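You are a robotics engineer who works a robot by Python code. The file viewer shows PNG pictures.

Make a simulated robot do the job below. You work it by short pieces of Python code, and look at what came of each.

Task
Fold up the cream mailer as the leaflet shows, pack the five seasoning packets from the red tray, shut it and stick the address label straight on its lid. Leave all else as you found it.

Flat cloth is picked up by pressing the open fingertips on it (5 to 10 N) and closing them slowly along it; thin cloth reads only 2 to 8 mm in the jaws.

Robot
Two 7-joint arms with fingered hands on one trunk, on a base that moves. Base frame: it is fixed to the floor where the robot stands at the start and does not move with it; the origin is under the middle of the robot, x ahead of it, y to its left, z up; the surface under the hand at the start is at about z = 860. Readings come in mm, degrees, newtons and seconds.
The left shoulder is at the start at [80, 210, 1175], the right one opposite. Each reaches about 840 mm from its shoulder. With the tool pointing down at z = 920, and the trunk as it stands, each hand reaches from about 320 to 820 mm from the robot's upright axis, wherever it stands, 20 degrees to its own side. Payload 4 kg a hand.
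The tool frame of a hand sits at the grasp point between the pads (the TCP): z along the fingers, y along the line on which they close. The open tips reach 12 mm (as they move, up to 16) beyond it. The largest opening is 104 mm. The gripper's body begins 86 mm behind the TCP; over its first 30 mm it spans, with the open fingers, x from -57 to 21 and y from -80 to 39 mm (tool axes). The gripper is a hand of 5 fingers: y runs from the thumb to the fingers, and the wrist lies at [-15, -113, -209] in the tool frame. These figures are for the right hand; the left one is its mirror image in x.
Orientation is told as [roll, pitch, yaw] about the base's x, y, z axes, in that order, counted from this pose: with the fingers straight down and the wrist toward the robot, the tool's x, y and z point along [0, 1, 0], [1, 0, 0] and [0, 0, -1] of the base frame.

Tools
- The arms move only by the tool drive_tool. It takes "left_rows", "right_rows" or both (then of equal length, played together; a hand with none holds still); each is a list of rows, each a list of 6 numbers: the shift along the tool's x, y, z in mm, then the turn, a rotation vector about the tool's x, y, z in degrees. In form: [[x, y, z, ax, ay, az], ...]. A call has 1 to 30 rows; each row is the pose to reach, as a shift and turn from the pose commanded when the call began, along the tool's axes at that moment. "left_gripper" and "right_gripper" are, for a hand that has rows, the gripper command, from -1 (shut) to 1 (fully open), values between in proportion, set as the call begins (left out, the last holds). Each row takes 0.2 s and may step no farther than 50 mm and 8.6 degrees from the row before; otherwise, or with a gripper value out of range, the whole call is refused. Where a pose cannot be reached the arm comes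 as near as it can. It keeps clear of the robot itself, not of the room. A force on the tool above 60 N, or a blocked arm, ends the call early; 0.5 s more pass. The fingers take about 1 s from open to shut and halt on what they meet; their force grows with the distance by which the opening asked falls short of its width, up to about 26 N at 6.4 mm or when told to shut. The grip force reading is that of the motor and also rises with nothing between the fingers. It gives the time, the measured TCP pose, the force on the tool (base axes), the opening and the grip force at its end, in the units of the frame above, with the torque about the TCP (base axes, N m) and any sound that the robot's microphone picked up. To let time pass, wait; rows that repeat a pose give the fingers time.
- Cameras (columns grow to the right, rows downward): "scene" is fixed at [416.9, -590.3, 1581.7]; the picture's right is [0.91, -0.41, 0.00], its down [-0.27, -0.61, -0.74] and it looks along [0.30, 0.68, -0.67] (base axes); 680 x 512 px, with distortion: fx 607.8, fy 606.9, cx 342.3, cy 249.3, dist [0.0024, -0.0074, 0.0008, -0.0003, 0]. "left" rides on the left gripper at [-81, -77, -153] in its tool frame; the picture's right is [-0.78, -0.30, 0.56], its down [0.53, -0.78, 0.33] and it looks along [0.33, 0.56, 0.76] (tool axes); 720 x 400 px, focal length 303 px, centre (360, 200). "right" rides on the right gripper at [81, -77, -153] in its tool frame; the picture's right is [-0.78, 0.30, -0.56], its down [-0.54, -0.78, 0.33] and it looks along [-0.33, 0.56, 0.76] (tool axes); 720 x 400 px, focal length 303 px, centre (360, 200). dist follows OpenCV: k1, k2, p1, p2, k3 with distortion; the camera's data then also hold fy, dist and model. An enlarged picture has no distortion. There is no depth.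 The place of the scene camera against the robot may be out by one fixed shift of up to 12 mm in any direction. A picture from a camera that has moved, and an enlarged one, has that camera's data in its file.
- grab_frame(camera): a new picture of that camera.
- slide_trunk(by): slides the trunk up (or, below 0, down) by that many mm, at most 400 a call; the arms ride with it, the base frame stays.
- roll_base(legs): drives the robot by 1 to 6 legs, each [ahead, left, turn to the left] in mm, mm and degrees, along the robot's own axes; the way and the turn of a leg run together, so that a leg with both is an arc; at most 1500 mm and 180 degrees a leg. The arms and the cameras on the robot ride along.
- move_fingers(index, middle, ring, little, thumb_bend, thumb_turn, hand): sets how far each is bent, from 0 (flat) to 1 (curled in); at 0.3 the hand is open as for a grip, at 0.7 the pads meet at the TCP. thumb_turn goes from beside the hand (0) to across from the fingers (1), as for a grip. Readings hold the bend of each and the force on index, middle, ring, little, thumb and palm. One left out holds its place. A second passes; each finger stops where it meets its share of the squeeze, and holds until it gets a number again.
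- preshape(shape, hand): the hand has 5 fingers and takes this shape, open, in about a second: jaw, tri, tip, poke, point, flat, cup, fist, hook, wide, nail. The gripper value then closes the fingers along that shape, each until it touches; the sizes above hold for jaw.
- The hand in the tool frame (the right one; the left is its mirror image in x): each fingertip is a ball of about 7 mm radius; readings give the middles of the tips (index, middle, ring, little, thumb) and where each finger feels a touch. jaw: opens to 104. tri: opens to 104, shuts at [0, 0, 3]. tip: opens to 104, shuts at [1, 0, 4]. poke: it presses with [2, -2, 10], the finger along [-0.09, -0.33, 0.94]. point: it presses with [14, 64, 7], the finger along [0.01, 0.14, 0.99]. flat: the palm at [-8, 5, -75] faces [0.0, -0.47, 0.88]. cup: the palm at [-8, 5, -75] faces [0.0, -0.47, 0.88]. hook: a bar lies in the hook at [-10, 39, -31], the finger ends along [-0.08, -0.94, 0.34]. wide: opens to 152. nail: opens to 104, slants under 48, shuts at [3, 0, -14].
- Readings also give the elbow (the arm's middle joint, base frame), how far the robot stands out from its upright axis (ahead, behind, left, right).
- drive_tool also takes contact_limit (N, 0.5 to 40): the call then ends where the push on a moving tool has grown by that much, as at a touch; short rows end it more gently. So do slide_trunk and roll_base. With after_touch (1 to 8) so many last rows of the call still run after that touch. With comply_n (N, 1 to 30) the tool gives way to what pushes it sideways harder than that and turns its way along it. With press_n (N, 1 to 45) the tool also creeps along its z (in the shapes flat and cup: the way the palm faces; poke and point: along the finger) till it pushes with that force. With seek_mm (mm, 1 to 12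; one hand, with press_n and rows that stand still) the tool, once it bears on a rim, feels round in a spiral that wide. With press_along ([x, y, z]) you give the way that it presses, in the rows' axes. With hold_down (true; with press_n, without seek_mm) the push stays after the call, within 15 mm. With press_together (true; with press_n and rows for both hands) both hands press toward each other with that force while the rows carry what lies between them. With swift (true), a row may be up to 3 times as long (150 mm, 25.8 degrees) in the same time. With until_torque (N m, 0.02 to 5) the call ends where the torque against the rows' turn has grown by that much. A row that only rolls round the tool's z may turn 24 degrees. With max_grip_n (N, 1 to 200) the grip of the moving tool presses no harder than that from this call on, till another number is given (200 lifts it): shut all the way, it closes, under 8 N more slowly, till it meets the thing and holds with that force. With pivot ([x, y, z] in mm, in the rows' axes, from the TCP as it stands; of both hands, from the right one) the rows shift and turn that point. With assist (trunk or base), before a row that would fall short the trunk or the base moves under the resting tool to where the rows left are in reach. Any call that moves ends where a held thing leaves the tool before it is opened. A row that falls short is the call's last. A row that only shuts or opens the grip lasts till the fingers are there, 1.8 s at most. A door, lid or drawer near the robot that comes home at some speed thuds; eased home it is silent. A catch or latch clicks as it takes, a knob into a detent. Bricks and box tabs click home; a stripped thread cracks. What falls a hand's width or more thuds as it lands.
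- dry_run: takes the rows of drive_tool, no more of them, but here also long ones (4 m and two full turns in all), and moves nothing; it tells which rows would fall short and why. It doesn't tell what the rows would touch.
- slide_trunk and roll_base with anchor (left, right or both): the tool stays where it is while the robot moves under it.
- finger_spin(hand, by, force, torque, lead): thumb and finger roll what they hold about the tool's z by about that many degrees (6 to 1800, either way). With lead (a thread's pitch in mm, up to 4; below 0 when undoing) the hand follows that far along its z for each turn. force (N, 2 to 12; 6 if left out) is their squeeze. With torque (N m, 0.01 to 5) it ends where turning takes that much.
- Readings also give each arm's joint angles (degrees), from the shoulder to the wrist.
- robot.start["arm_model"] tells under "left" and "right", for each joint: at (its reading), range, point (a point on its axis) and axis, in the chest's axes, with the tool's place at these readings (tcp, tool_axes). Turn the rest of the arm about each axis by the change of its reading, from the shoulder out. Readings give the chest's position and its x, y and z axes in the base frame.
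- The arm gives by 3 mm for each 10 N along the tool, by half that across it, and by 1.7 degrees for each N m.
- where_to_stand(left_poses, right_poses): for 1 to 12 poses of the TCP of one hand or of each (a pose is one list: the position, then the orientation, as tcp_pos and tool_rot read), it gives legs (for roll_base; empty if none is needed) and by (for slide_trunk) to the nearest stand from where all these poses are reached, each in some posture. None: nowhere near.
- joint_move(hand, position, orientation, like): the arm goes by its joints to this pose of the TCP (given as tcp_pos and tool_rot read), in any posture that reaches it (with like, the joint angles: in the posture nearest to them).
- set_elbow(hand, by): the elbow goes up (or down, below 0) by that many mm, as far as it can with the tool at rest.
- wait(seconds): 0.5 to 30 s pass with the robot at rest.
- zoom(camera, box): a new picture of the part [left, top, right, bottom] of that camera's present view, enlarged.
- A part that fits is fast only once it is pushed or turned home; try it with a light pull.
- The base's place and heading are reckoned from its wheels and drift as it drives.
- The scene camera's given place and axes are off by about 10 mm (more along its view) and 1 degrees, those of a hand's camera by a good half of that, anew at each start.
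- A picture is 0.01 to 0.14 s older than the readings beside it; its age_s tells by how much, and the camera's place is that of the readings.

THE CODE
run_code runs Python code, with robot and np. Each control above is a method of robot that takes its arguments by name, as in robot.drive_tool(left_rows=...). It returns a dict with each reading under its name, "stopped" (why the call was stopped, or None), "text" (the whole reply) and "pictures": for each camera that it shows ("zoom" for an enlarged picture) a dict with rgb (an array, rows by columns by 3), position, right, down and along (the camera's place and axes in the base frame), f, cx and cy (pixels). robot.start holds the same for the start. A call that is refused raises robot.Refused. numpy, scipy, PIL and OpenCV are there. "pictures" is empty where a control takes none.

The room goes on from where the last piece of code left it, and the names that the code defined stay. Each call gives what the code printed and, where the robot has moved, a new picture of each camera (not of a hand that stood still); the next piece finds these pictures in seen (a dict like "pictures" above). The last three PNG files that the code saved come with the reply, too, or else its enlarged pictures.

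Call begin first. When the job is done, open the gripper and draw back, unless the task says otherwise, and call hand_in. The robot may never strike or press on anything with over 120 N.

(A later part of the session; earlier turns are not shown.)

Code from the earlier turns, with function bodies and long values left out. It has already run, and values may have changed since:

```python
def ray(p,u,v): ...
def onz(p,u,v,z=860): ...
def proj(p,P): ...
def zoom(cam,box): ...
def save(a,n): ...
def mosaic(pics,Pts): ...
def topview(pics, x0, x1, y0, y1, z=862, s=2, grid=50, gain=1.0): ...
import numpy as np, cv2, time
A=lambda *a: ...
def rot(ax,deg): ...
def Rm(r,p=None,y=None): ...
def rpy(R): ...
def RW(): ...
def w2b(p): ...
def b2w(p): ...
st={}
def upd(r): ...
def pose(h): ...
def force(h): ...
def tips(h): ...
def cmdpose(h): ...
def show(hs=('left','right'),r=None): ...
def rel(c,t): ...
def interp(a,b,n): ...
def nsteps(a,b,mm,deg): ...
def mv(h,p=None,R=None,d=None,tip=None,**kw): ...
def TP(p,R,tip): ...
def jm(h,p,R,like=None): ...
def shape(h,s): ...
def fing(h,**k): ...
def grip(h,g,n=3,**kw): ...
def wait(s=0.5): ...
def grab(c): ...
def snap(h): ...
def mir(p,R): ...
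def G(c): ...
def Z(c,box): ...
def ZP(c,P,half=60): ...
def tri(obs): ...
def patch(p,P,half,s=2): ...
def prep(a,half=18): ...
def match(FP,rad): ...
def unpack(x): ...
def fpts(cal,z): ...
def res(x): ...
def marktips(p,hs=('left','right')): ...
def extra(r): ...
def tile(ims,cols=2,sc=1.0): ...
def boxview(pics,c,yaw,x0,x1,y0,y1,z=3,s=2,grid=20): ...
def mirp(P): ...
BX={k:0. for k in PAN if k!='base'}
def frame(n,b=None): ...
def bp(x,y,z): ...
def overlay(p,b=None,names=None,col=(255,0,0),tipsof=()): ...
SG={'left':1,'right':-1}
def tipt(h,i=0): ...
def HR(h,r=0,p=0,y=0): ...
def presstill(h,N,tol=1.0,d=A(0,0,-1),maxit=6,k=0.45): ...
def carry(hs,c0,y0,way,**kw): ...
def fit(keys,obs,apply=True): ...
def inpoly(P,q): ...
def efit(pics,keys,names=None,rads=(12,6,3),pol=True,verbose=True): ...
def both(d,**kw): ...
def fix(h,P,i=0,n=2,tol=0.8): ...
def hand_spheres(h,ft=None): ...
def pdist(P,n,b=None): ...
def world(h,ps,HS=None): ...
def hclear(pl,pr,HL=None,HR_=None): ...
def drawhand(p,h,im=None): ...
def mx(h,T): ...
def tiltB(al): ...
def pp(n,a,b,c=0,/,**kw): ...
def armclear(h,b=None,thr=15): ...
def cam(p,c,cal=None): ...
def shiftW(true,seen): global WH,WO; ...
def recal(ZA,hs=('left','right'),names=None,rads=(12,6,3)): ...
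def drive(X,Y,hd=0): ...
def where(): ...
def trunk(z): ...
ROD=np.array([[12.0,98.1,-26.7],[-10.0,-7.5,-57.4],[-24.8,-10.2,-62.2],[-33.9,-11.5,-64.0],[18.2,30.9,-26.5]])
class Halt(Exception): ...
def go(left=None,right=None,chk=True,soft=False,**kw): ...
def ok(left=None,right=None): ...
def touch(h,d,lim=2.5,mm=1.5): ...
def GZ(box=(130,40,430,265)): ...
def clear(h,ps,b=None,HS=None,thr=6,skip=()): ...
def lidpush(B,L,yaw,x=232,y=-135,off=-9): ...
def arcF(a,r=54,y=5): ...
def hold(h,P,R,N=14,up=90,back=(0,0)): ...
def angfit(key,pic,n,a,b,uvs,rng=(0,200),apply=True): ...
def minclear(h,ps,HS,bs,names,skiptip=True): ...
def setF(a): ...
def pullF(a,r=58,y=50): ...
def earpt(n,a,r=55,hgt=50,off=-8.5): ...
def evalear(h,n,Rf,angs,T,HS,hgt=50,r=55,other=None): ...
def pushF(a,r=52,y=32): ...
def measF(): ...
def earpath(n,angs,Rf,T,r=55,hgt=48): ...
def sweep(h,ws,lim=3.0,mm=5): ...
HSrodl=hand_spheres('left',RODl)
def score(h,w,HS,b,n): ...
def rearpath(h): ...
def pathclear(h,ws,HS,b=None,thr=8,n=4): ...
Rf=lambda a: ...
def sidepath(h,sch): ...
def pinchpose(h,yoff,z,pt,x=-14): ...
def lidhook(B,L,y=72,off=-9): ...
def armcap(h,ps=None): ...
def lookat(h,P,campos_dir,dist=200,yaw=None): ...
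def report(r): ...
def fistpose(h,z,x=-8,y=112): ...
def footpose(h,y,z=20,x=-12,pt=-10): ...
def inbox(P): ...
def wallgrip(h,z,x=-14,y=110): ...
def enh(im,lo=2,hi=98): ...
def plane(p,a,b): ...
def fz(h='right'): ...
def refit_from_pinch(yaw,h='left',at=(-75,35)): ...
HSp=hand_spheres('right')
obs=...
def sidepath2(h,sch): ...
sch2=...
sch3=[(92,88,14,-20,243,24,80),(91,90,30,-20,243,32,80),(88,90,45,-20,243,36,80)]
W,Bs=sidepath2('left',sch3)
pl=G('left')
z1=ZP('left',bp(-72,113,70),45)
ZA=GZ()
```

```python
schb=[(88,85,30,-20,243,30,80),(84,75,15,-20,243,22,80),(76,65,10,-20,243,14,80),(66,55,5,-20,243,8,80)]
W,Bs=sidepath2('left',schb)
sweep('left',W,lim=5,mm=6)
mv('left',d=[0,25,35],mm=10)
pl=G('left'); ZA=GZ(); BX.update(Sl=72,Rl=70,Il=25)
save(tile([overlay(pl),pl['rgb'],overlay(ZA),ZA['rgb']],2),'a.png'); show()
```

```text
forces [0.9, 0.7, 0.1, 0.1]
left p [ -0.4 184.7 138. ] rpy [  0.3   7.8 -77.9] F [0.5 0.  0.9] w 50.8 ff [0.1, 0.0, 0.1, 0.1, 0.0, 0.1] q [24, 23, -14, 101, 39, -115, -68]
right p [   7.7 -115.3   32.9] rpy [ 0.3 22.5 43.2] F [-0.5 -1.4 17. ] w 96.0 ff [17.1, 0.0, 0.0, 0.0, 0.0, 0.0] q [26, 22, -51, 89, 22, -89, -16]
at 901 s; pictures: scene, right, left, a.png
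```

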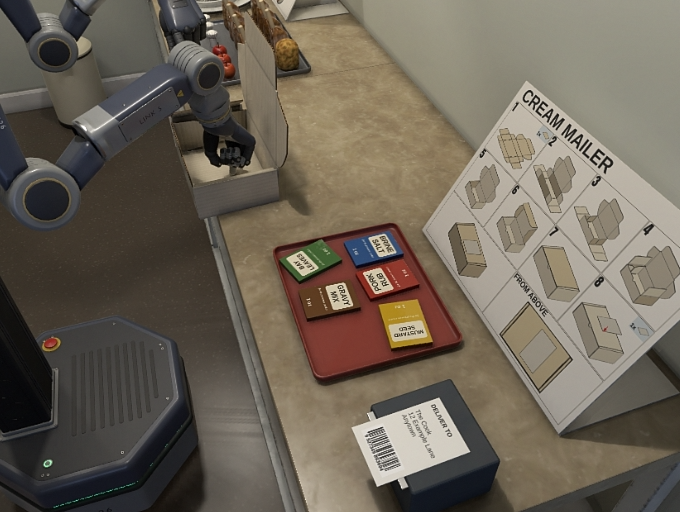

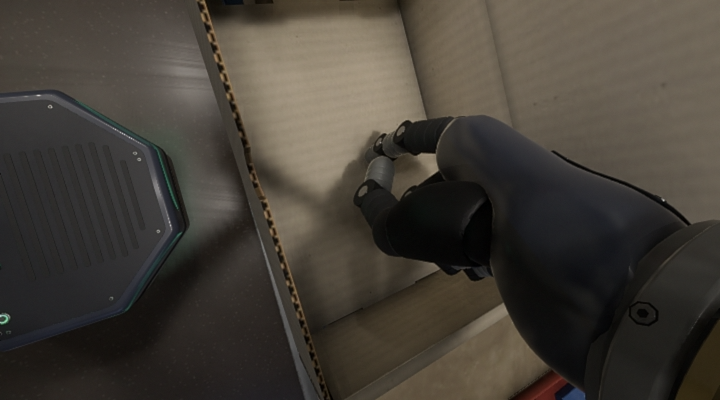

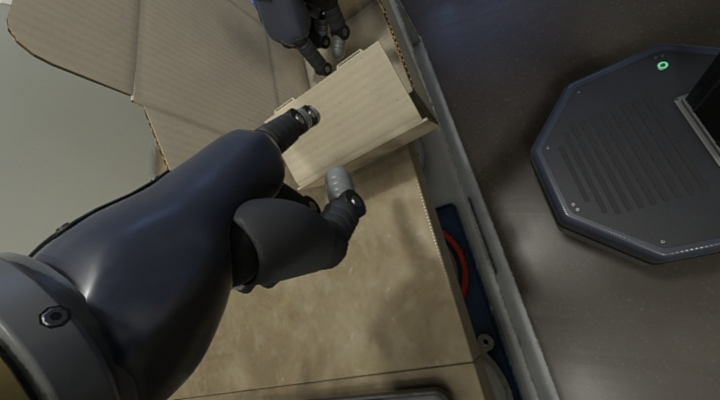

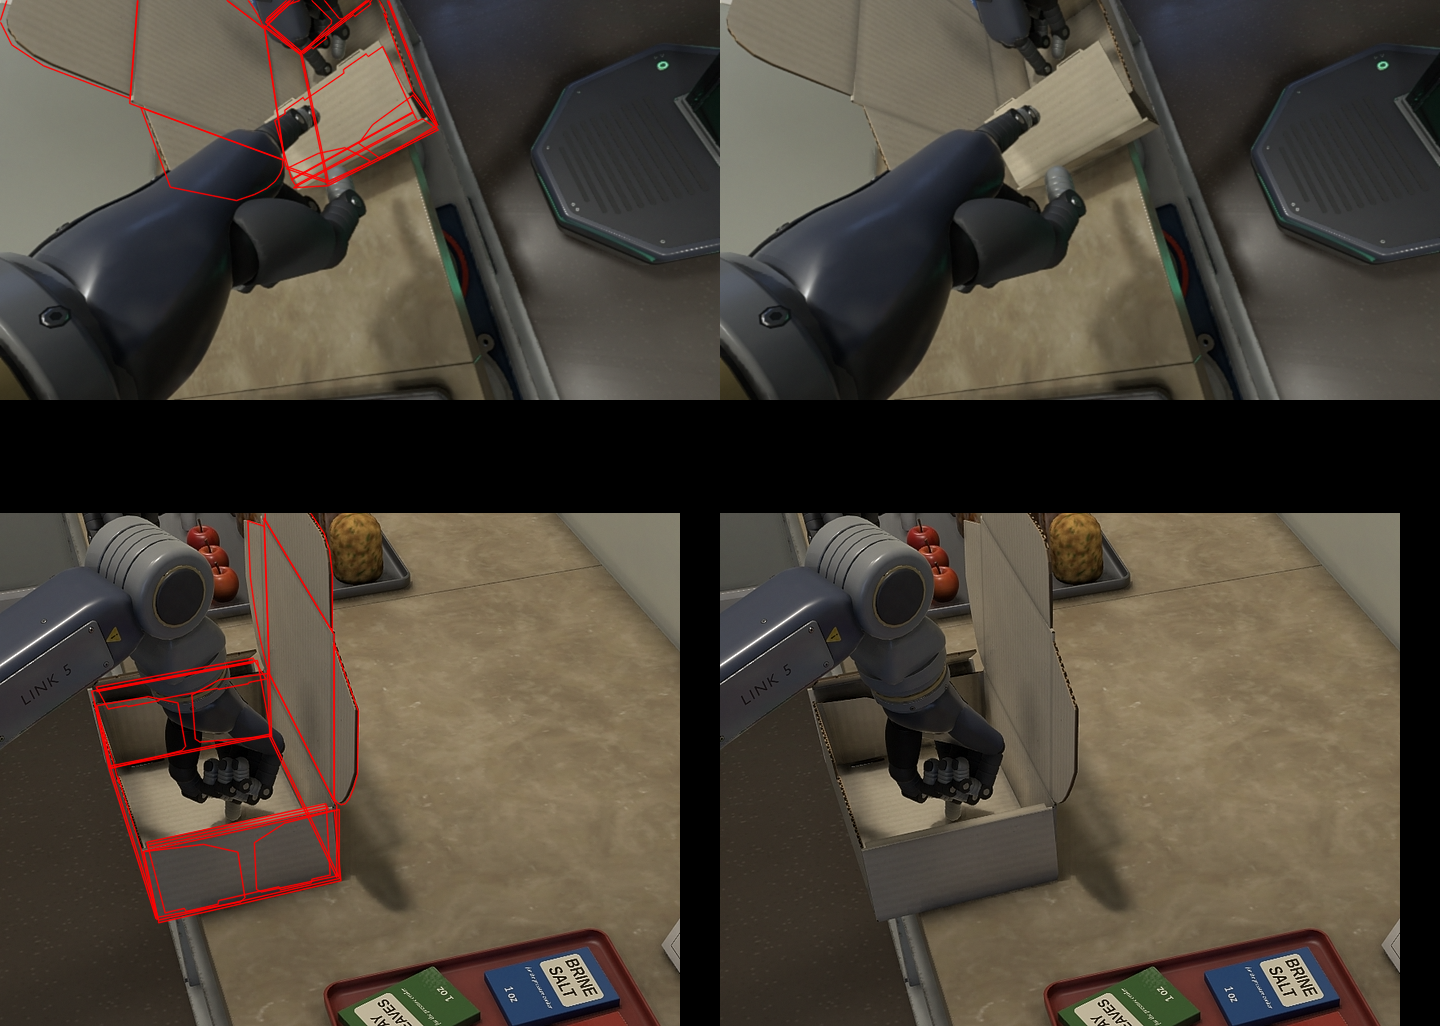

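```python
BX.update(Sl=68,Rl=66,Il=20)
mv('left',d=[0,10,15]); shape('left','jaw'); fing('left',index=0.2,middle=0.2,ring=0.15,little=0.15,thumb_bend=0.7); wait(3)
print(np.array(st['left_fingertips']),st['left_bend'])
HSl=hand_spheres('left')
def maxI(ps,HS,S,Rr=90):
    P,r,N=world('left',ps,HS)
    for tot in range(60,185,2):
        b={**BX,'Sl':S,'Rl':min(Rr,tot-14),'Il':tot-min(Rr,tot-14)}
        Rf,t=frame('Il',b); q=(P-t)@Rf
        ins=(abs(q[:,0])<71)&(q[:,1]>190)&(q[:,1]<268)
        k=[i for i in range(len(N)) if ins[i] and N[i][:2] not in('th',) and N[i]!='tip4']
        if not k: continue
        d=-q[k,2]-r[k]-1.5
        if d.min()>0:
            i=k[int(d.argmin())]; return tot,N[i],round(q[i,1]-194.5),{k_:v for k_,v in clear('left',ps,b,HS,thr=6).items() if k_!='Il'}
for yo,z,pt,S in [(56,80,-22,68),(52,46,-32,68),(34,44,-32,68),(24,44,-30,72),(16,44,-28,80),(9,44,-25,90),(9,42,-15,90),(9,40,-5,90),(9,36,0,90),(9,30,0,90)]:
    print(yo,z,pt,maxI(pinchpose('left',yo,z,pt),HSl,S))
```

```text
[[ -7.1  73.1  -4.2]
 [ 11.4  75.3   0. ]
 [ 29.9  80.   -9.1]
 [ 47.5  62.4 -23.4]
 [ -6.3  -7.7   2.9]] [0.19, 0.2, 0.15, 0.2, 0.7, 0.98]
56 80 -22 (76, 'tip1', 58, {})
52 46 -32 (94, 'tip1', 42, {})
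34 44 -32 (102, 'tip1', 58, {})
24 44 -30 (102, 'tip1', 63, {'Sl': ('tip4', 1)})
16 44 -28 (98, 'tip1', 62, {'FEl': ('tip4', 6), 'Sl': ('tip4', -1)})
9 44 -25 (92, 'tip1', 58, {'FEl': ('tip4', -1), 'Sl': ('tip4', 0)})
9 42 -15 (104, 'tip1', 63, {'FEl': ('tip4', -1), 'Sl': ('tip4', 0)})
9 40 -5 (116, 'tip1', 70, {'FEl': ('tip4', -1), 'Sl': ('tip4', 0)})
9 36 0 (122, 'tip0', 71, {'FEl': ('tip4', -1), 'Sl': ('tip4', 0)})
9 30 0 (122, 'f1d', 71, {'FEl': ('tip4', -1), 'Sl': ('tip4', 0)})
at 907 s; pictures: scene, right, left
```

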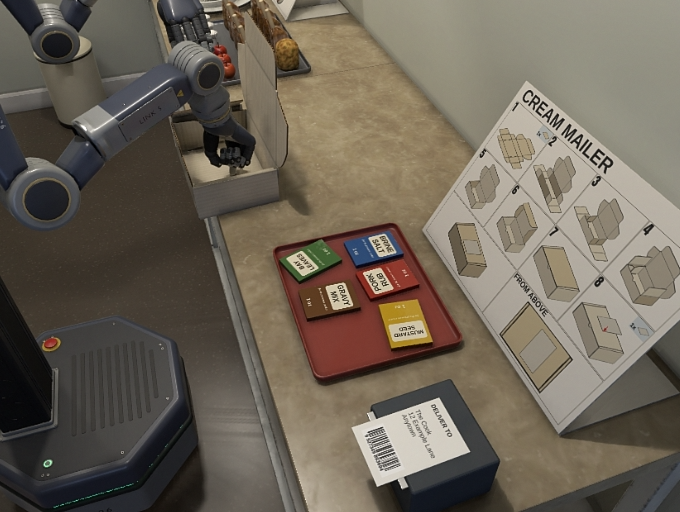

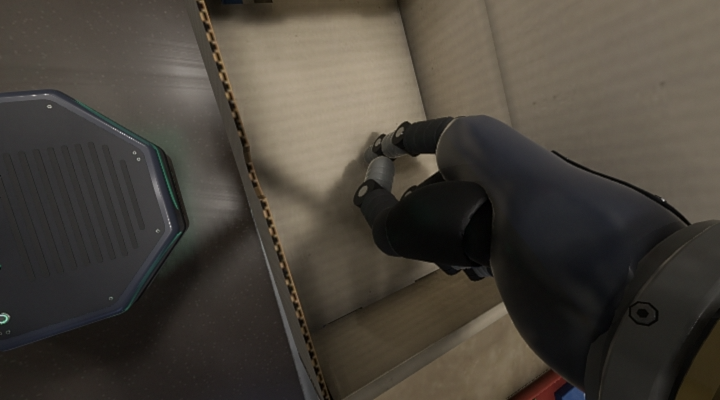

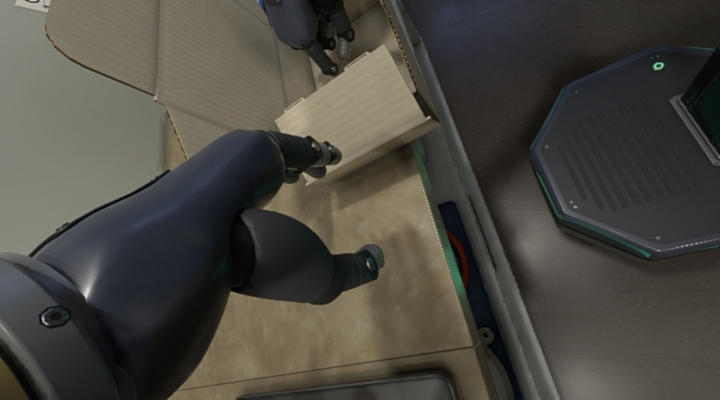

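```python
PP=[(56,85,-22),(46,50,-30),(30,44,-31),(16,44,-28),(9.5,44,-25),(9,42,-15)]
W=[pinchpose('left',*p,x=-10) for p in PP]
print(ok(left=W),[hclear(w,pose('right'),HSl,HSp) for w in W[-2:]],hclear(pinchpose('left',9,36,0),pose('right'),HSl,HSp))
go(left=W[0],mm=15); sweep('left',W[1:],lim=9,mm=4)
BX.update(Sl=90,Rl=88,Il=16)
pl=G('left'); show(); print(inbox(tips('left')))
save(overlay(pl),'a.png')
```

```text
ok [('tip1', 'f0p', 43), ('tip1', 'f0p', 32)] ('tip2', 'f0p', 20)
forces [0.7, 0.4, 0.6, 0.8, 3.2]
left p [21.2 58.3 48. ] rpy [  0.1 -15.5 -87.9] F [0.1 2.3 2. ] w 62.2 ff [0.7, 0.0, 0.0, 0.1, 2.4, 0.0] q [22, 18, -24, 78, 59, -89, -84]
right p [   7.7 -115.3   33. ] rpy [ 0.  22.5 43.2] F [ 0.  -1.5 18. ] w 96.0 ff [17.4, 0.0, 0.0, 0.1, 0.0, 0.0] q [26, 22, -51, 89, 22, -89, -16]
[[-12.   50.   71.1]
 [ 10.   42.4  72.3]
 [ 26.1  45.1  78.2]
 [ 44.1  62.7  90.5]
 [ -6.6 123.3  46.2]]
at 917 s; pictures: scene, right, left, a.png
```

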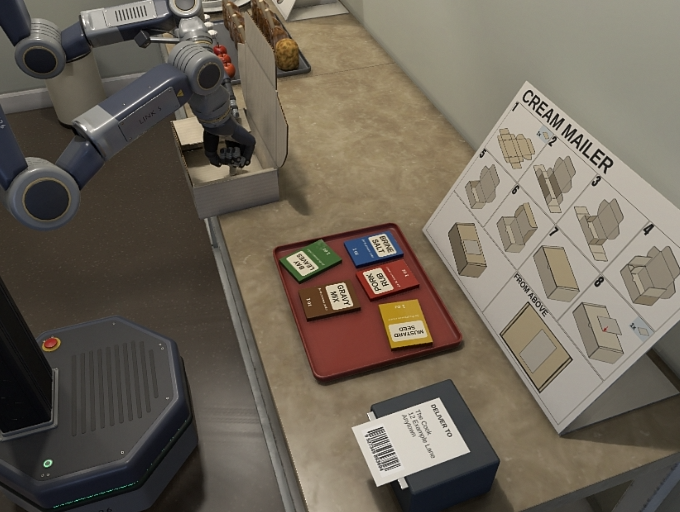

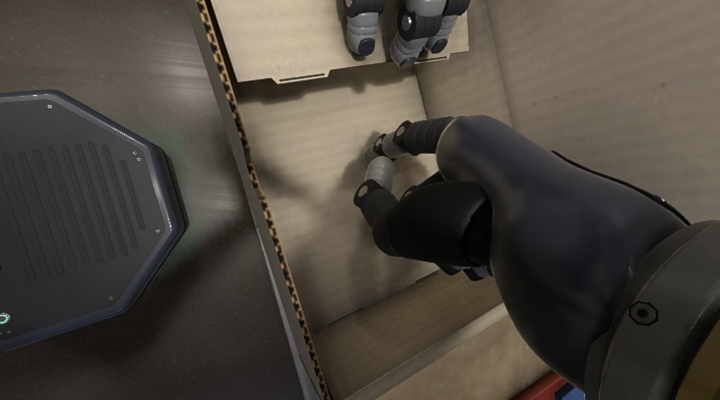

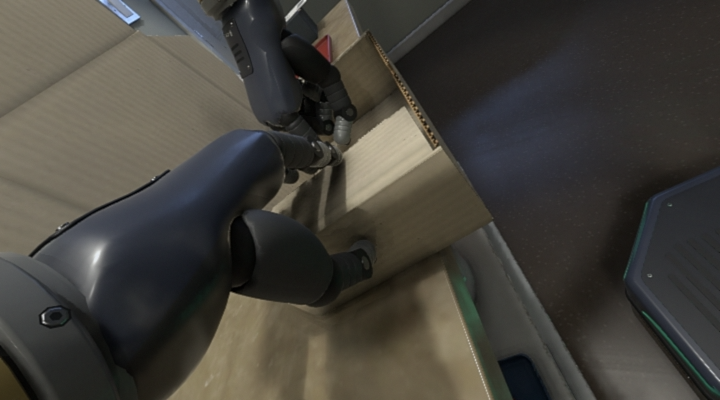

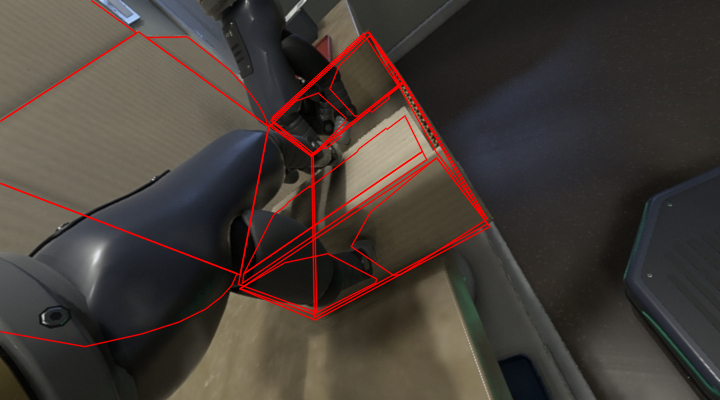

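```python
def lst(): print(st['left_bend'],st['left_finger forces'],inbox(tips('left'))[[0,1,4]].round().tolist(),force('left'),force('right'))
fing('left',index=0.33,middle=0.33); wait(1.5); lst()
sweep('left',[pinchpose('left',9,40,-8,x=-10),pinchpose('left',9,38,-3,x=-10)],lim=12,mm=3); lst()
fing('left',index=0.45,middle=0.45); wait(1.5); lst()
pr=G('right'); pl=G('left'); z1=ZP('left',bp(-72,113,70),45); save(enh(z1['rgb']),'a.png')
```

```text
[0.3, 0.34, 0.15, 0.14, 0.75, 1.0] [0.0, 1.5, 0.1, 0.0, 3.2, 0.1] [[-10.0, 64.0, 60.0], [5.0, 66.0, 56.0], [-8.0, 124.0, 46.0]] [1.1 1.1 2.6] [-0.7 -3.3 17.8]
forces [3.1, 3.5]
[0.32, 0.32, 0.15, 0.14, 0.75, 1.0] [1.8, 0.0, 0.0, 0.0, 1.7, 0.0] [[-13.0, 63.0, 38.0], [5.0, 63.0, 39.0], [-11.0, 123.0, 38.0]] [0.2 1.5 2.4] [-0.7 -1.7 17.1]
[0.32, 0.46, 0.15, 0.14, 0.69, 1.0] [0.0, 2.6, 0.1, 0.1, 2.3, 0.0] [[-13.0, 63.0, 39.0], [5.0, 80.0, 40.0], [-10.0, 123.0, 38.0]] [0.1 0.  1.8] [-0.4 -1.4 16.8]
at 924 s; pictures: scene, left, a.png
```

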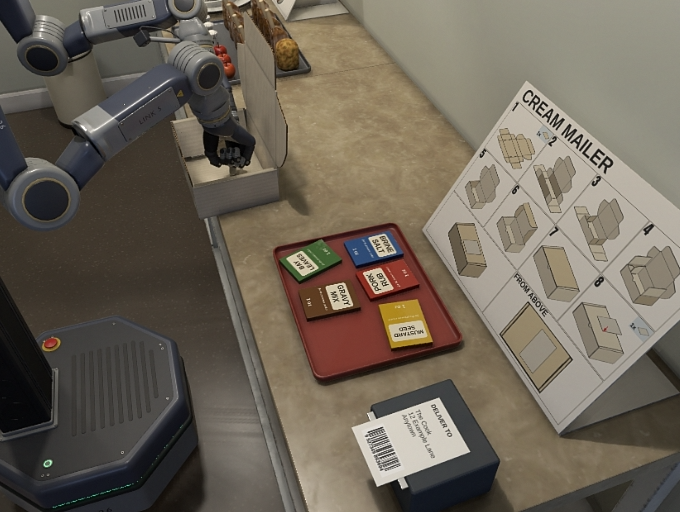

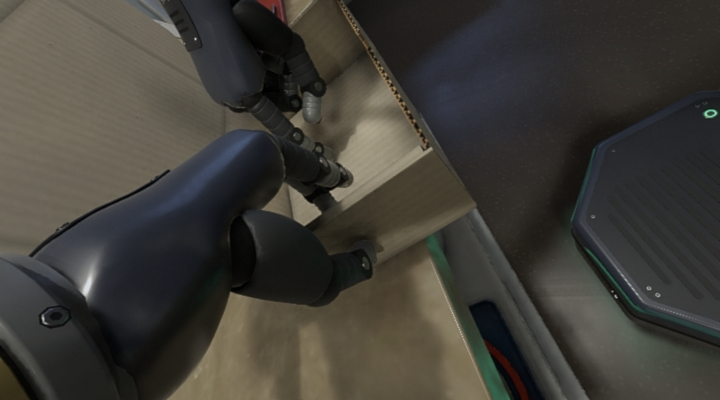

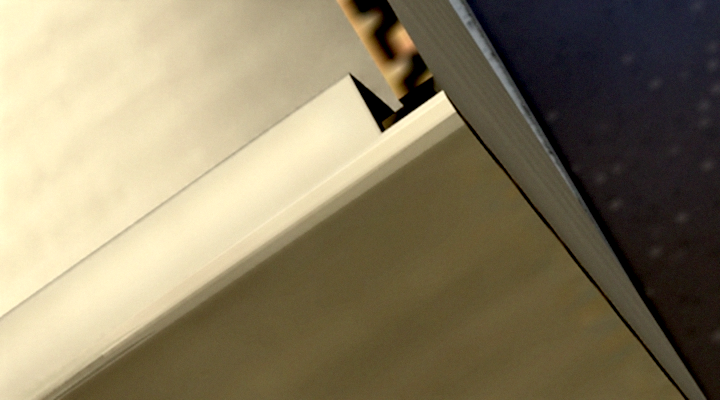

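```python
sweep('left',[pinchpose('left',8.5,30,-2,x=-10)],lim=12,mm=3); lst()
fing('left',index=0.55); wait(2); lst()
```

```text
forces [2.7]
[0.32, 0.43, 0.15, 0.14, 0.71, 1.0] [0.0, 1.7, 0.1, 0.0, 0.9, 0.0] [[-11.0, 64.0, 31.0], [5.0, 79.0, 28.0], [-9.0, 124.0, 32.0]] [-0.6 -0.6  1.9] [-0.7 -2.  17.9]
[0.37, 0.48, 0.15, 0.14, 0.71, 1.0] [0.0, 1.9, 0.0, 0.0, 0.9, 0.0] [[-11.0, 72.0, 27.0], [5.0, 84.0, 28.0], [-9.0, 123.0, 32.0]] [ 0.8 -0.4  0. ] [-0.6 -1.6 17.4]
at 928 s; pictures: scene, right, left
```

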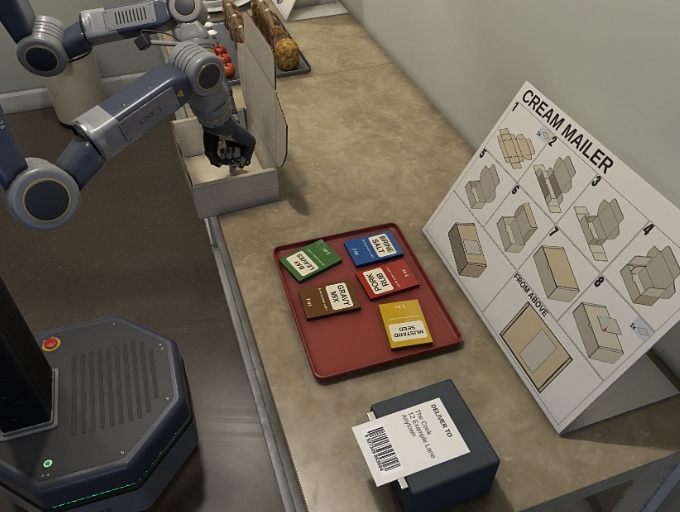

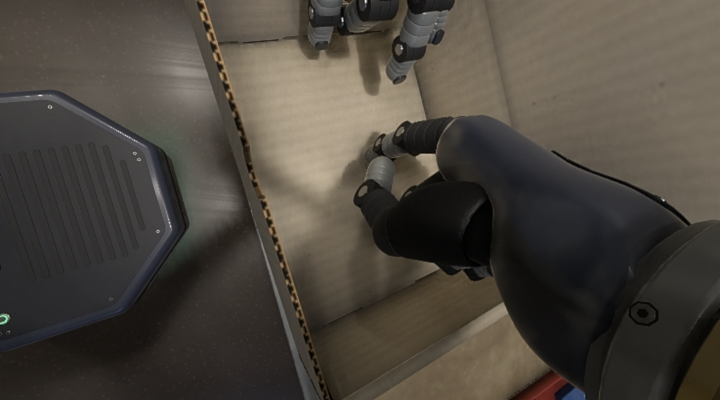

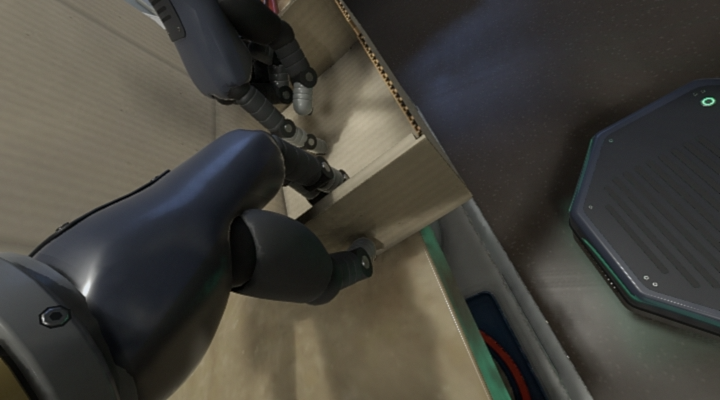

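```python
wait(3); lst(); fing('left',index=0.8); wait(2); lst(); wait(2); lst()
z1=ZP('right',bp(-20,105,8),70); save(enh(z1['rgb']),'a.png')
```

```text
[0.37, 0.48, 0.15, 0.14, 0.71, 1.0] [0.1, 1.8, 0.0, 0.0, 0.9, 0.0] [[-11.0, 72.0, 27.0], [5.0, 84.0, 28.0], [-9.0, 124.0, 32.0]] [ 0.6 -0.3  0.6] [ 0.1 -1.4 17.3]
[0.46, 0.44, 0.15, 0.14, 0.7, 1.0] [5.7, 0.1, 0.0, 0.1, 2.3, 0.0] [[-16.0, 88.0, 25.0], [7.0, 80.0, 29.0], [-9.0, 124.0, 30.0]] [ 1.5 -3.2  1.5] [-0.  -0.9 16.6]
[0.46, 0.44, 0.15, 0.14, 0.7, 1.0] [5.9, 0.0, 0.0, 0.0, 2.2, 0.0] [[-16.0, 88.0, 25.0], [7.0, 80.0, 29.0], [-9.0, 124.0, 30.0]] [ 0.3 -4.3  0.8] [ 1.1 -0.1 16.3]
at 936 s; pictures: scene, right, left, a.png
```

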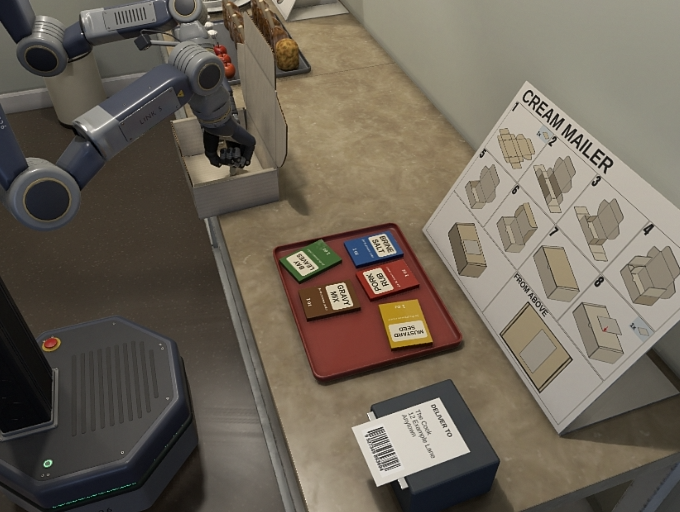

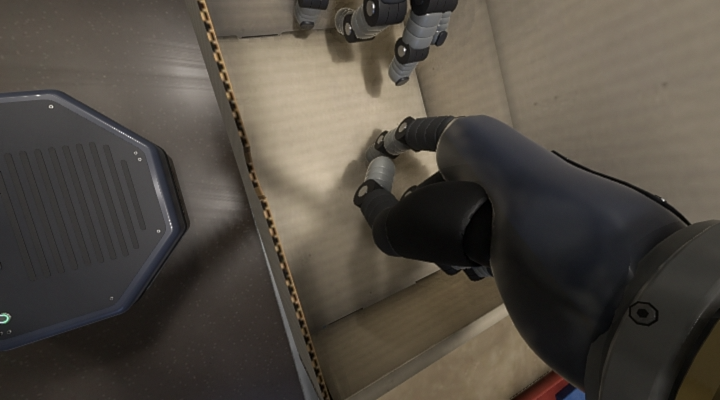

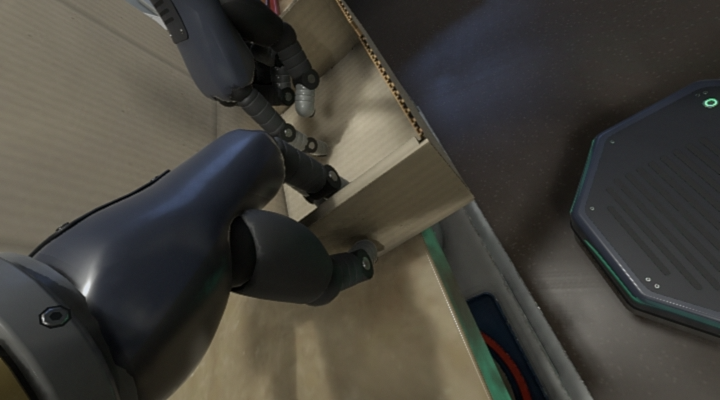

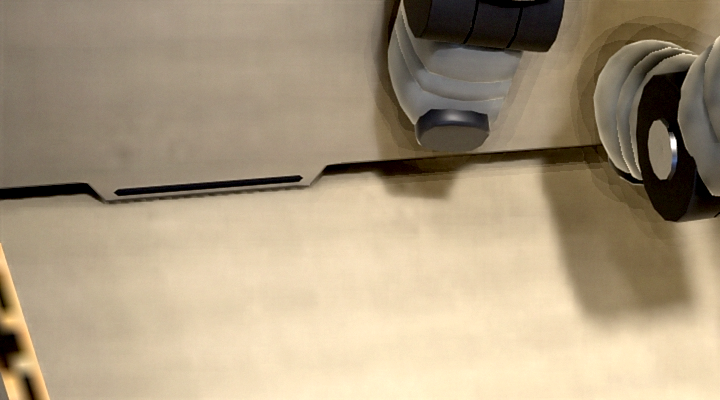

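```python
go(left=pinchpose('left',8,24,-2,x=-10),mm=3,max_grip_n=200,soft=True); lst()
fing('left',index=0.9,thumb_bend=0.75); wait(2); lst()
z1=ZP('right',bp(-20,105,8),70); save(enh(z1['rgb']),'a.png')
```

```text
[0.46, 0.44, 0.15, 0.16, 0.7, 1.0] [8.1, 0.0, 0.0, 0.0, 3.1, 0.0] [[-17.0, 87.0, 22.0], [6.0, 79.0, 26.0], [-9.0, 125.0, 27.0]] [ 2.1 -3.1  9.1] [-0.5 -2.1 18.3]
[0.4, 0.45, 0.15, 0.15, 0.75, 1.0] [0.0, 1.7, 0.0, 0.1, 4.7, 0.1] [[-9.0, 80.0, 23.0], [4.0, 83.0, 24.0], [-10.0, 124.0, 25.0]] [-0.2  4.2  2.1] [ 0.5 -1.8 16.9]
at 941 s; pictures: scene, left, a.png
```

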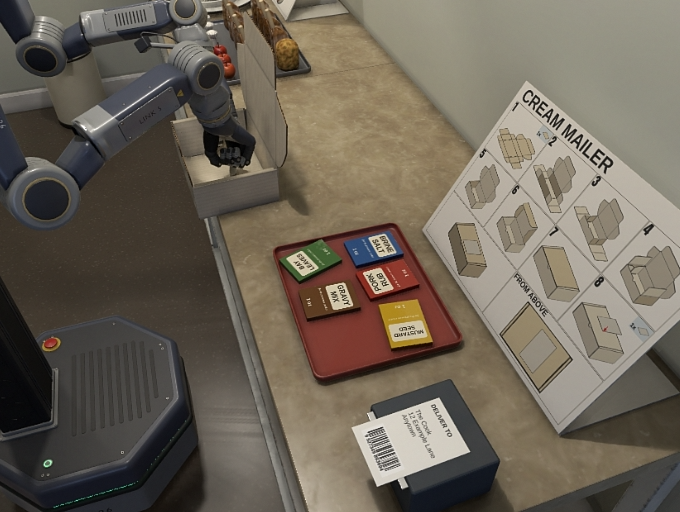

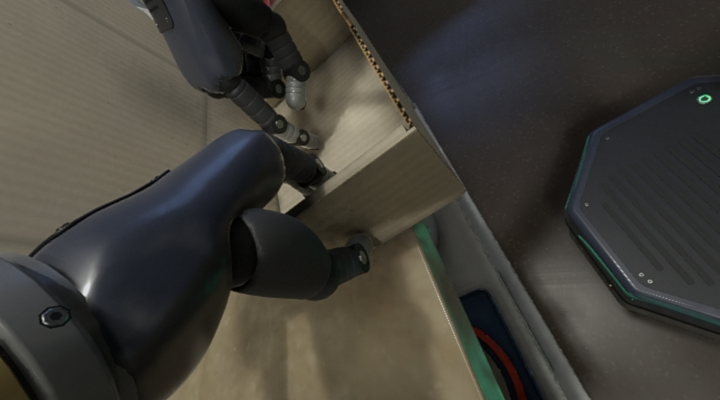

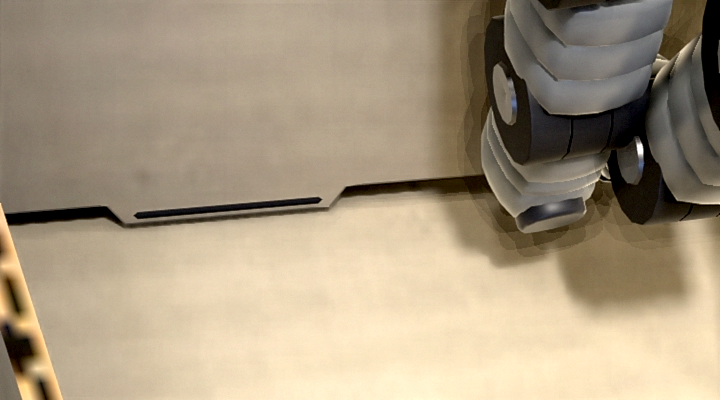

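```python
for i in range(3): wait(1.5); lst()
print(st['text'][:1500])
```

```text
[0.4, 0.45, 0.15, 0.15, 0.75, 1.0] [0.1, 1.8, 0.0, 0.0, 4.8, 0.1] [[-9.0, 80.0, 23.0], [4.0, 83.0, 24.0], [-10.0, 124.0, 25.0]] [1.2 3.2 2. ] [-1.8 -1.5 16.7]
[0.4, 0.45, 0.15, 0.15, 0.75, 1.0] [0.0, 1.6, 0.0, 0.0, 4.9, 0.0] [[-9.0, 80.0, 23.0], [4.0, 83.0, 24.0], [-10.0, 124.0, 25.0]] [0.4 3.5 2.7] [-0.  -2.  17.6]
[0.4, 0.45, 0.15, 0.15, 0.75, 1.0] [0.1, 1.8, 0.0, 0.0, 4.5, 0.1] [[-8.0, 80.0, 22.0], [5.0, 83.0, 23.0], [-10.0, 124.0, 25.0]] [0.1 3.  3. ] [-0.3 -0.9 16. ]
time_s: 945.4
left_tcp_pos: [601.7, 531.7, 885.5]
left_tool_rot: [0.0, -1.6, -93.5]
left_wrist_force: [0.4, 3.0, 3.0]
left_mean force: [0.19, 3.22, 2.53]
left_torque: [-0.04, 0.06, -0.06]
left_width: 29.1
left_gripper_force: 3.7
left_shape: fingers
left_bend: [0.4, 0.45, 0.15, 0.15, 0.75, 1.0]
left_finger forces: [0.1, 1.8, 0.0, 0.0, 4.5, 0.1]
left_fingertips: [[-1.6, 43.5, 4.3], [11.4, 40.5, 3.2], [29.9, 80.0, -9.1], [48.5, 66.5, -25.7], [-3.0, -0.5, 0.7]]
left_touch: [-, [9.1, 38.0, 4.1], -, -, [-3.1, 6.0, -0.1]]
left_joint angles: [20.4, 19.3, -31.1, 79.8, 47.4, -87.1, -76.0]
left_elbow: [338.4, 733.4, 1039.3]
right_tcp_pos: [574.1, 356.7, 893.6]
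right_tool_rot: [0.3, 22.6, 37.8]
right_wrist_force: [-0.4, -0.9, 16.0]
right_mean force: [-0.67, -1.66, 17.34]
right_torque: [0.66, -0.65, -0.04]
right_width: 96.1
right_gripper_force: 0.1
right_shape: point
right_bend: [0.29, 1.0, 1.0, 1.0, 0.98, 0.87]
right_finger forces: [15.8, 0.1, 0.1, 0.1, 0.0, 0.0]
right_fingertips: [[14.7, 62.6, -1.1], [-9.3, -7.5, -56.8], [-24.4, -8.4, -61.9], [-36.4, -9.7, -66.7], [16.7, 31.5, -27.0]]
right_touch: [[10.5, 68.6, 3.3], -, -, -, -]
right_joint angles: [25.8, 22.3, -51.0, 88.9, 21.9, -89.0, -16.3]
right_elbow: [297.2, 223.1, 1044.8]
trunk travel left (down, up): [-702.0, 138.0]
robot x, y, heading: [160.0, 504.2, -6.0]
stands out: [509.0, 270.0, 306.0, 334.0]
chest position: [162.3, 503.8, 1328.5]
chest axes: [[0.9947, -0.1024, -0.0006], [0.1024, 0.9947, -0.0005], [0.0007, 0.0005, 1.0]]
at 945 s; pictures: scene
```

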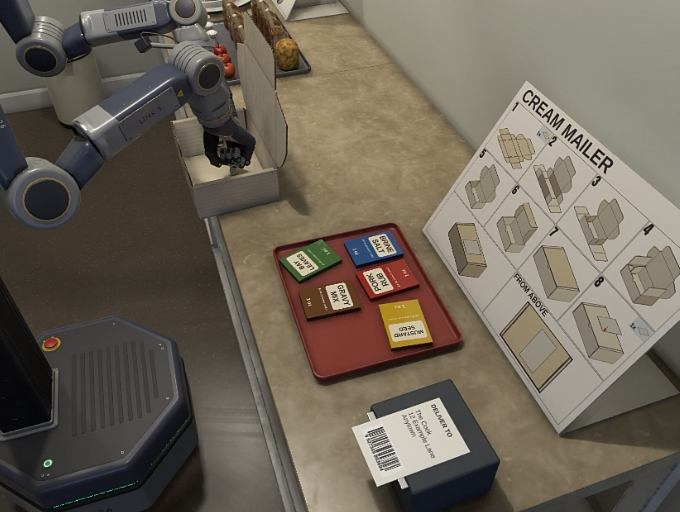

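```python
fing('left',middle=0.2); wait(2); lst(); print(np.array(st['left_fingertips']))
fing('left',index=0.9); wait(2); lst(); wait(1.5); lst()
z1=ZP('right',bp(-20,105,8),70); save(enh(z1['rgb']),'a.png')
```

```text
[0.4, 0.2, 0.15, 0.15, 0.76, 1.0] [0.6, 0.1, 0.0, 0.0, 2.2, 0.0] [[-8.0, 76.0, 22.0], [4.0, 46.0, 27.0], [-10.0, 123.0, 25.0]] [1.1 1.7 2.3] [-0.2 -1.3 16.5]
[[ -1.1  44.8   4.7]
 [ 11.1  75.2   1. ]
 [ 29.9  80.   -9.1]
 [ 48.5  66.5 -25.7]
 [ -2.8  -2.3   0.5]]
[0.43, 0.2, 0.15, 0.15, 0.74, 1.0] [0.7, 0.1, 0.0, 0.1, 2.5, 0.1] [[-11.0, 80.0, 21.0], [4.0, 46.0, 27.0], [-10.0, 123.0, 25.0]] [0.5 2.2 0.9] [-0.4 -1.5 17.1]
[0.43, 0.2, 0.15, 0.15, 0.74, 1.0] [0.8, 0.0, 0.0, 0.1, 2.5, 0.0] [[-11.0, 80.0, 21.0], [4.0, 46.0, 27.0], [-10.0, 123.0, 25.0]] [1.  0.9 1.4] [-1.1 -0.7 17. ]
at 953 s; pictures: scene, a.png
```

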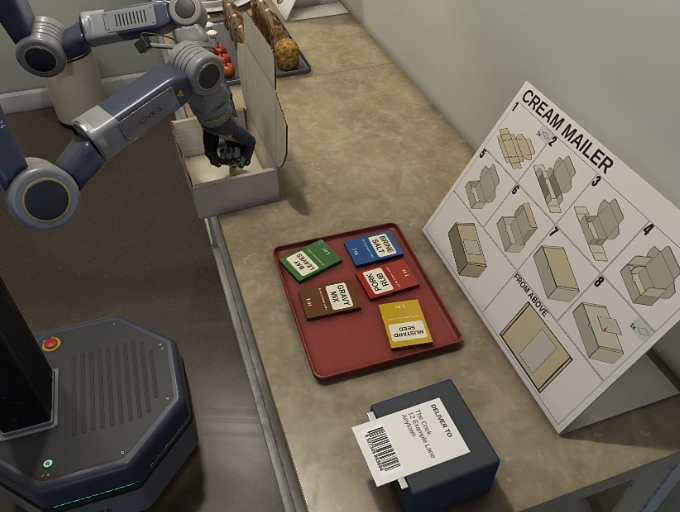

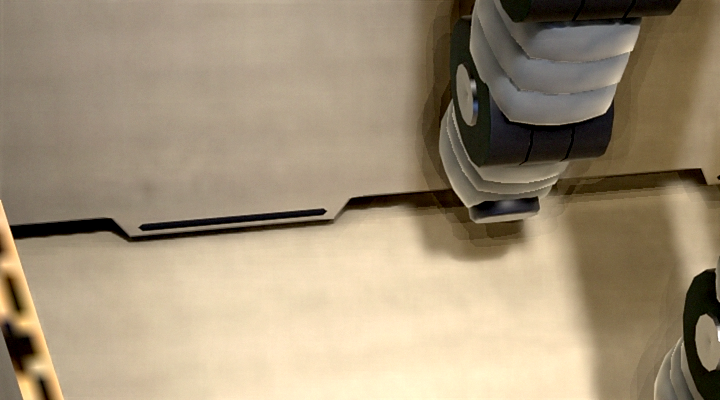

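```python
presstill('right',20,tol=1.5)
Rj=HR('left',0,-2,90-BX['yaw'])
go(left=(bp(-14,103,25),Rj),mm=4,hold=2,left_gripper=-0.42,max_grip_n=200,soft=True); lst(); print(st['left_shape'],st['left_width'])
z1=ZP('right',bp(-20,105,8),70); save(enh(z1['rgb']),'a.png')
```

```text
[0.43, 0.42, 0.43, 0.44, 0.65, 1.0] [0.7, 0.0, 0.0, 0.0, 11.2, 0.1] [[-19.0, 65.0, 20.0], [-1.0, 64.0, 22.0], [-12.0, 122.0, 21.0]] [ 1.2 10.6 -0.1] [-2.4 -3.3 21.9]
jaw 50.6
at 957 s; pictures: scene, left, a.png
```

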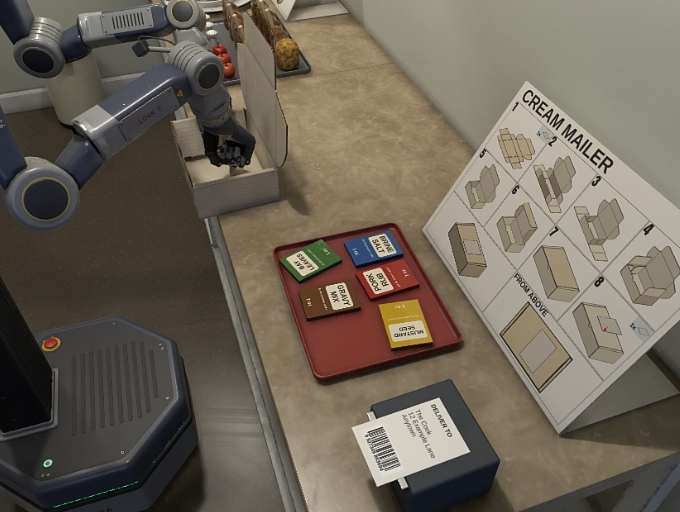

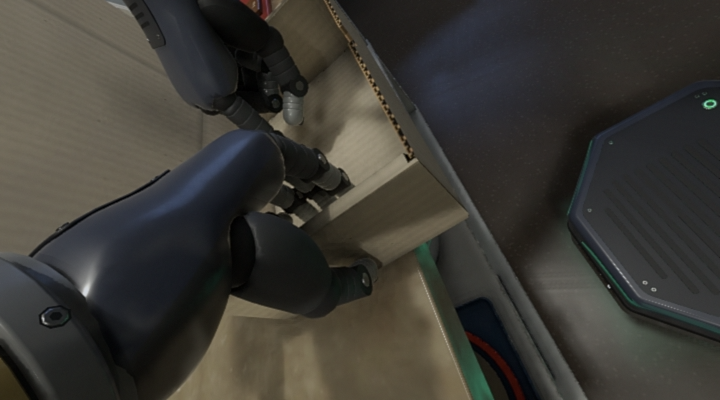

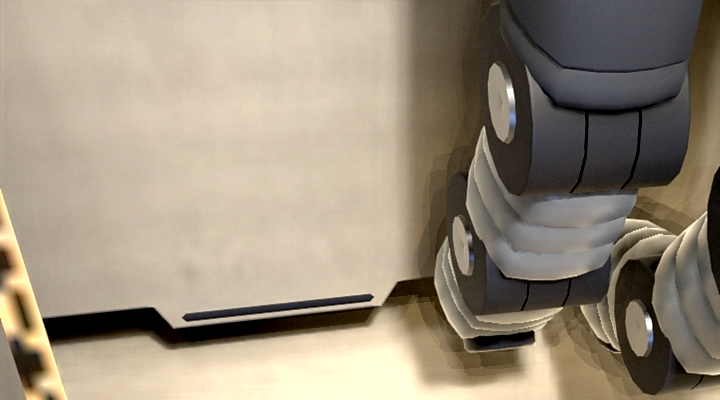

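```python
go(left=(bp(-14,108,25),Rj),mm=3,soft=True); lst()
go(left=(bp(-14,111,25),Rj),mm=1,hold=6,left_gripper=-1,soft=True); lst(); print(st['left_width'],st['left_gripper_force'])
z1=ZP('right',bp(-20,105,8),70); save(enh(z1['rgb']),'a.png')
```

```text
[0.46, 0.44, 0.45, 0.45, 0.68, 1.0] [0.9, 0.0, 0.0, 0.0, 11.9, 0.1] [[-20.0, 71.0, 20.0], [-3.0, 67.0, 22.0], [-14.0, 116.0, 23.0]] [-0.2 11.2  0. ] [-0.4 -5.8 20.8]
[0.5, 0.51, 0.49, 0.48, 0.77, 1.0] [7.4, 1.8, 0.0, 0.0, 20.4, 0.0] [[-20.0, 79.0, 20.0], [-4.0, 79.0, 22.0], [-14.0, 114.0, 22.0]] [-1.  11.1  0. ] [-3.4 -7.1 21.5]
25.1 25.9
at 961 s; pictures: scene, right, left, a.png
```

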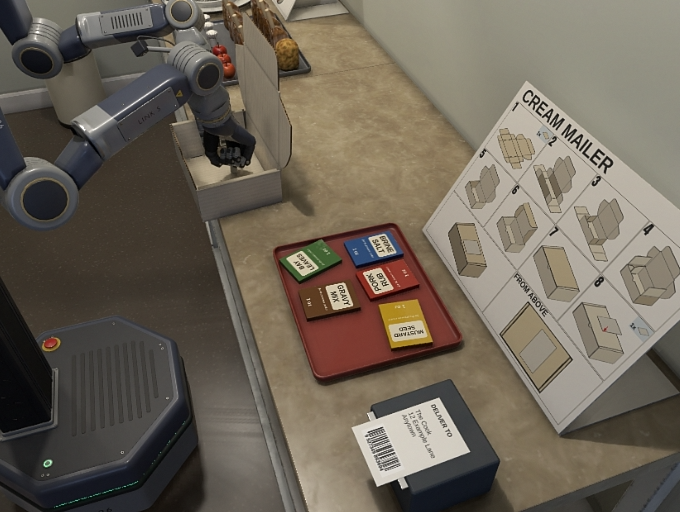

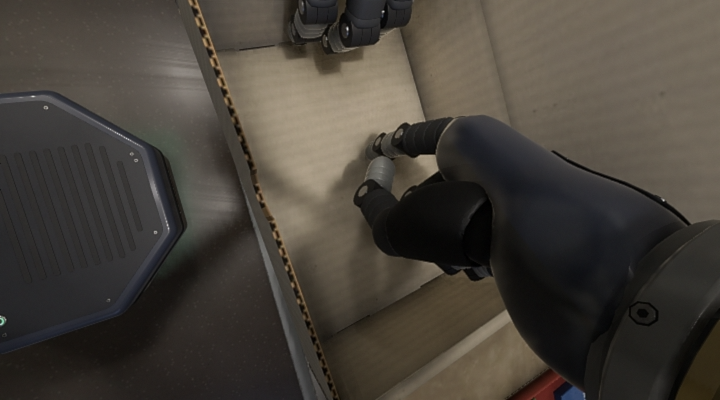

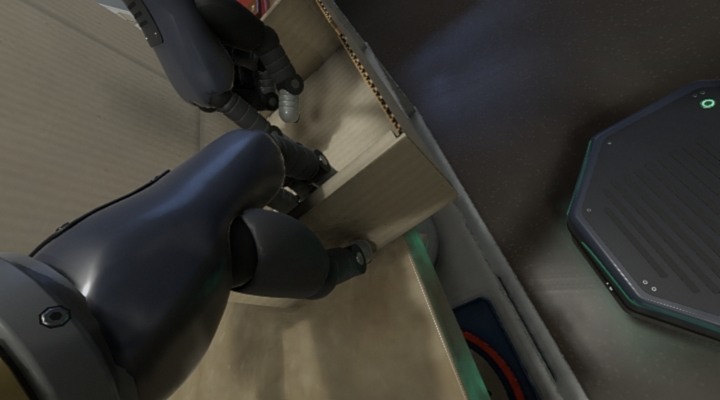

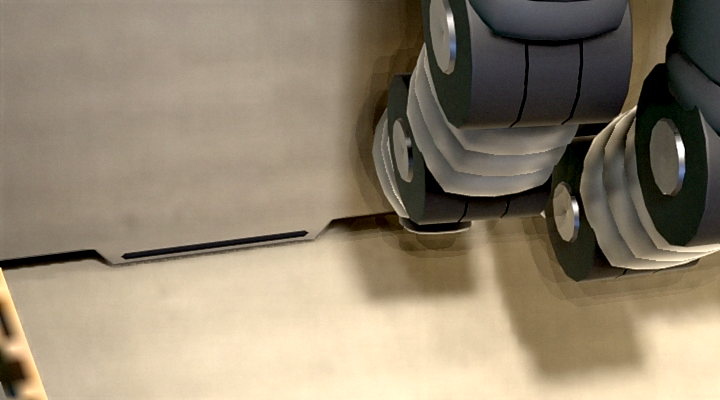

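```python
for i in range(5):
    mv('left',d=[0,3,0.3],hold=2,soft=True); lst(); print(st['left_width'])
    if force('left')[1]<-7: break
z1=ZP('right',bp(-20,100,8),70); save(enh(z1['rgb']),'a.png')
```

```text
[0.52, 0.53, 0.53, 0.51, 0.72, 1.0] [8.3, 2.8, 0.3, 0.0, 21.3, 0.0] [[-21.0, 87.0, 21.0], [-3.0, 87.0, 22.0], [-15.0, 115.0, 23.0]] [-1.8  9.6 -0.1] [-0.6 -2.4 21. ]
21.5
[0.52, 0.53, 0.53, 0.51, 0.72, 1.0] [8.5, 2.9, 0.6, 0.0, 18.2, 0.0] [[-22.0, 87.0, 22.0], [-5.0, 87.0, 23.0], [-17.0, 115.0, 24.0]] [-0.1  5.7  0.3] [-0.1 -1.6 20. ]
20.8
[0.56, 0.56, 0.57, 0.56, 0.7, 1.0] [9.8, 3.8, 1.6, 0.0, 17.2, 0.0] [[-22.0, 92.0, 20.0], [-5.0, 93.0, 22.0], [-14.0, 111.0, 22.0]] [-0.1  1.8  0.4] [ 0.9 -1.1 19.3]
12.3
[0.56, 0.56, 0.57, 0.56, 0.7, 1.0] [10.9, 3.9, 2.8, 0.1, 15.1, 0.1] [[-22.0, 92.0, 21.0], [-5.0, 93.0, 22.0], [-14.0, 111.0, 23.0]] [ 0.6 -2.8 -3.7] [ 1.1 -0.6 20.4]
12.2
[0.55, 0.56, 0.56, 0.56, 0.32, 1.0] [10.9, 5.3, 3.1, 0.0, 14.6, 0.1] [[-21.0, 95.0, 21.0], [-4.0, 95.0, 23.0], [-13.0, 114.0, 23.0]] [ 0.2 -5.  -0.9] [ 0.6  1.1 20.2]
12.1
at 965 s; pictures: scene, left, a.png
```

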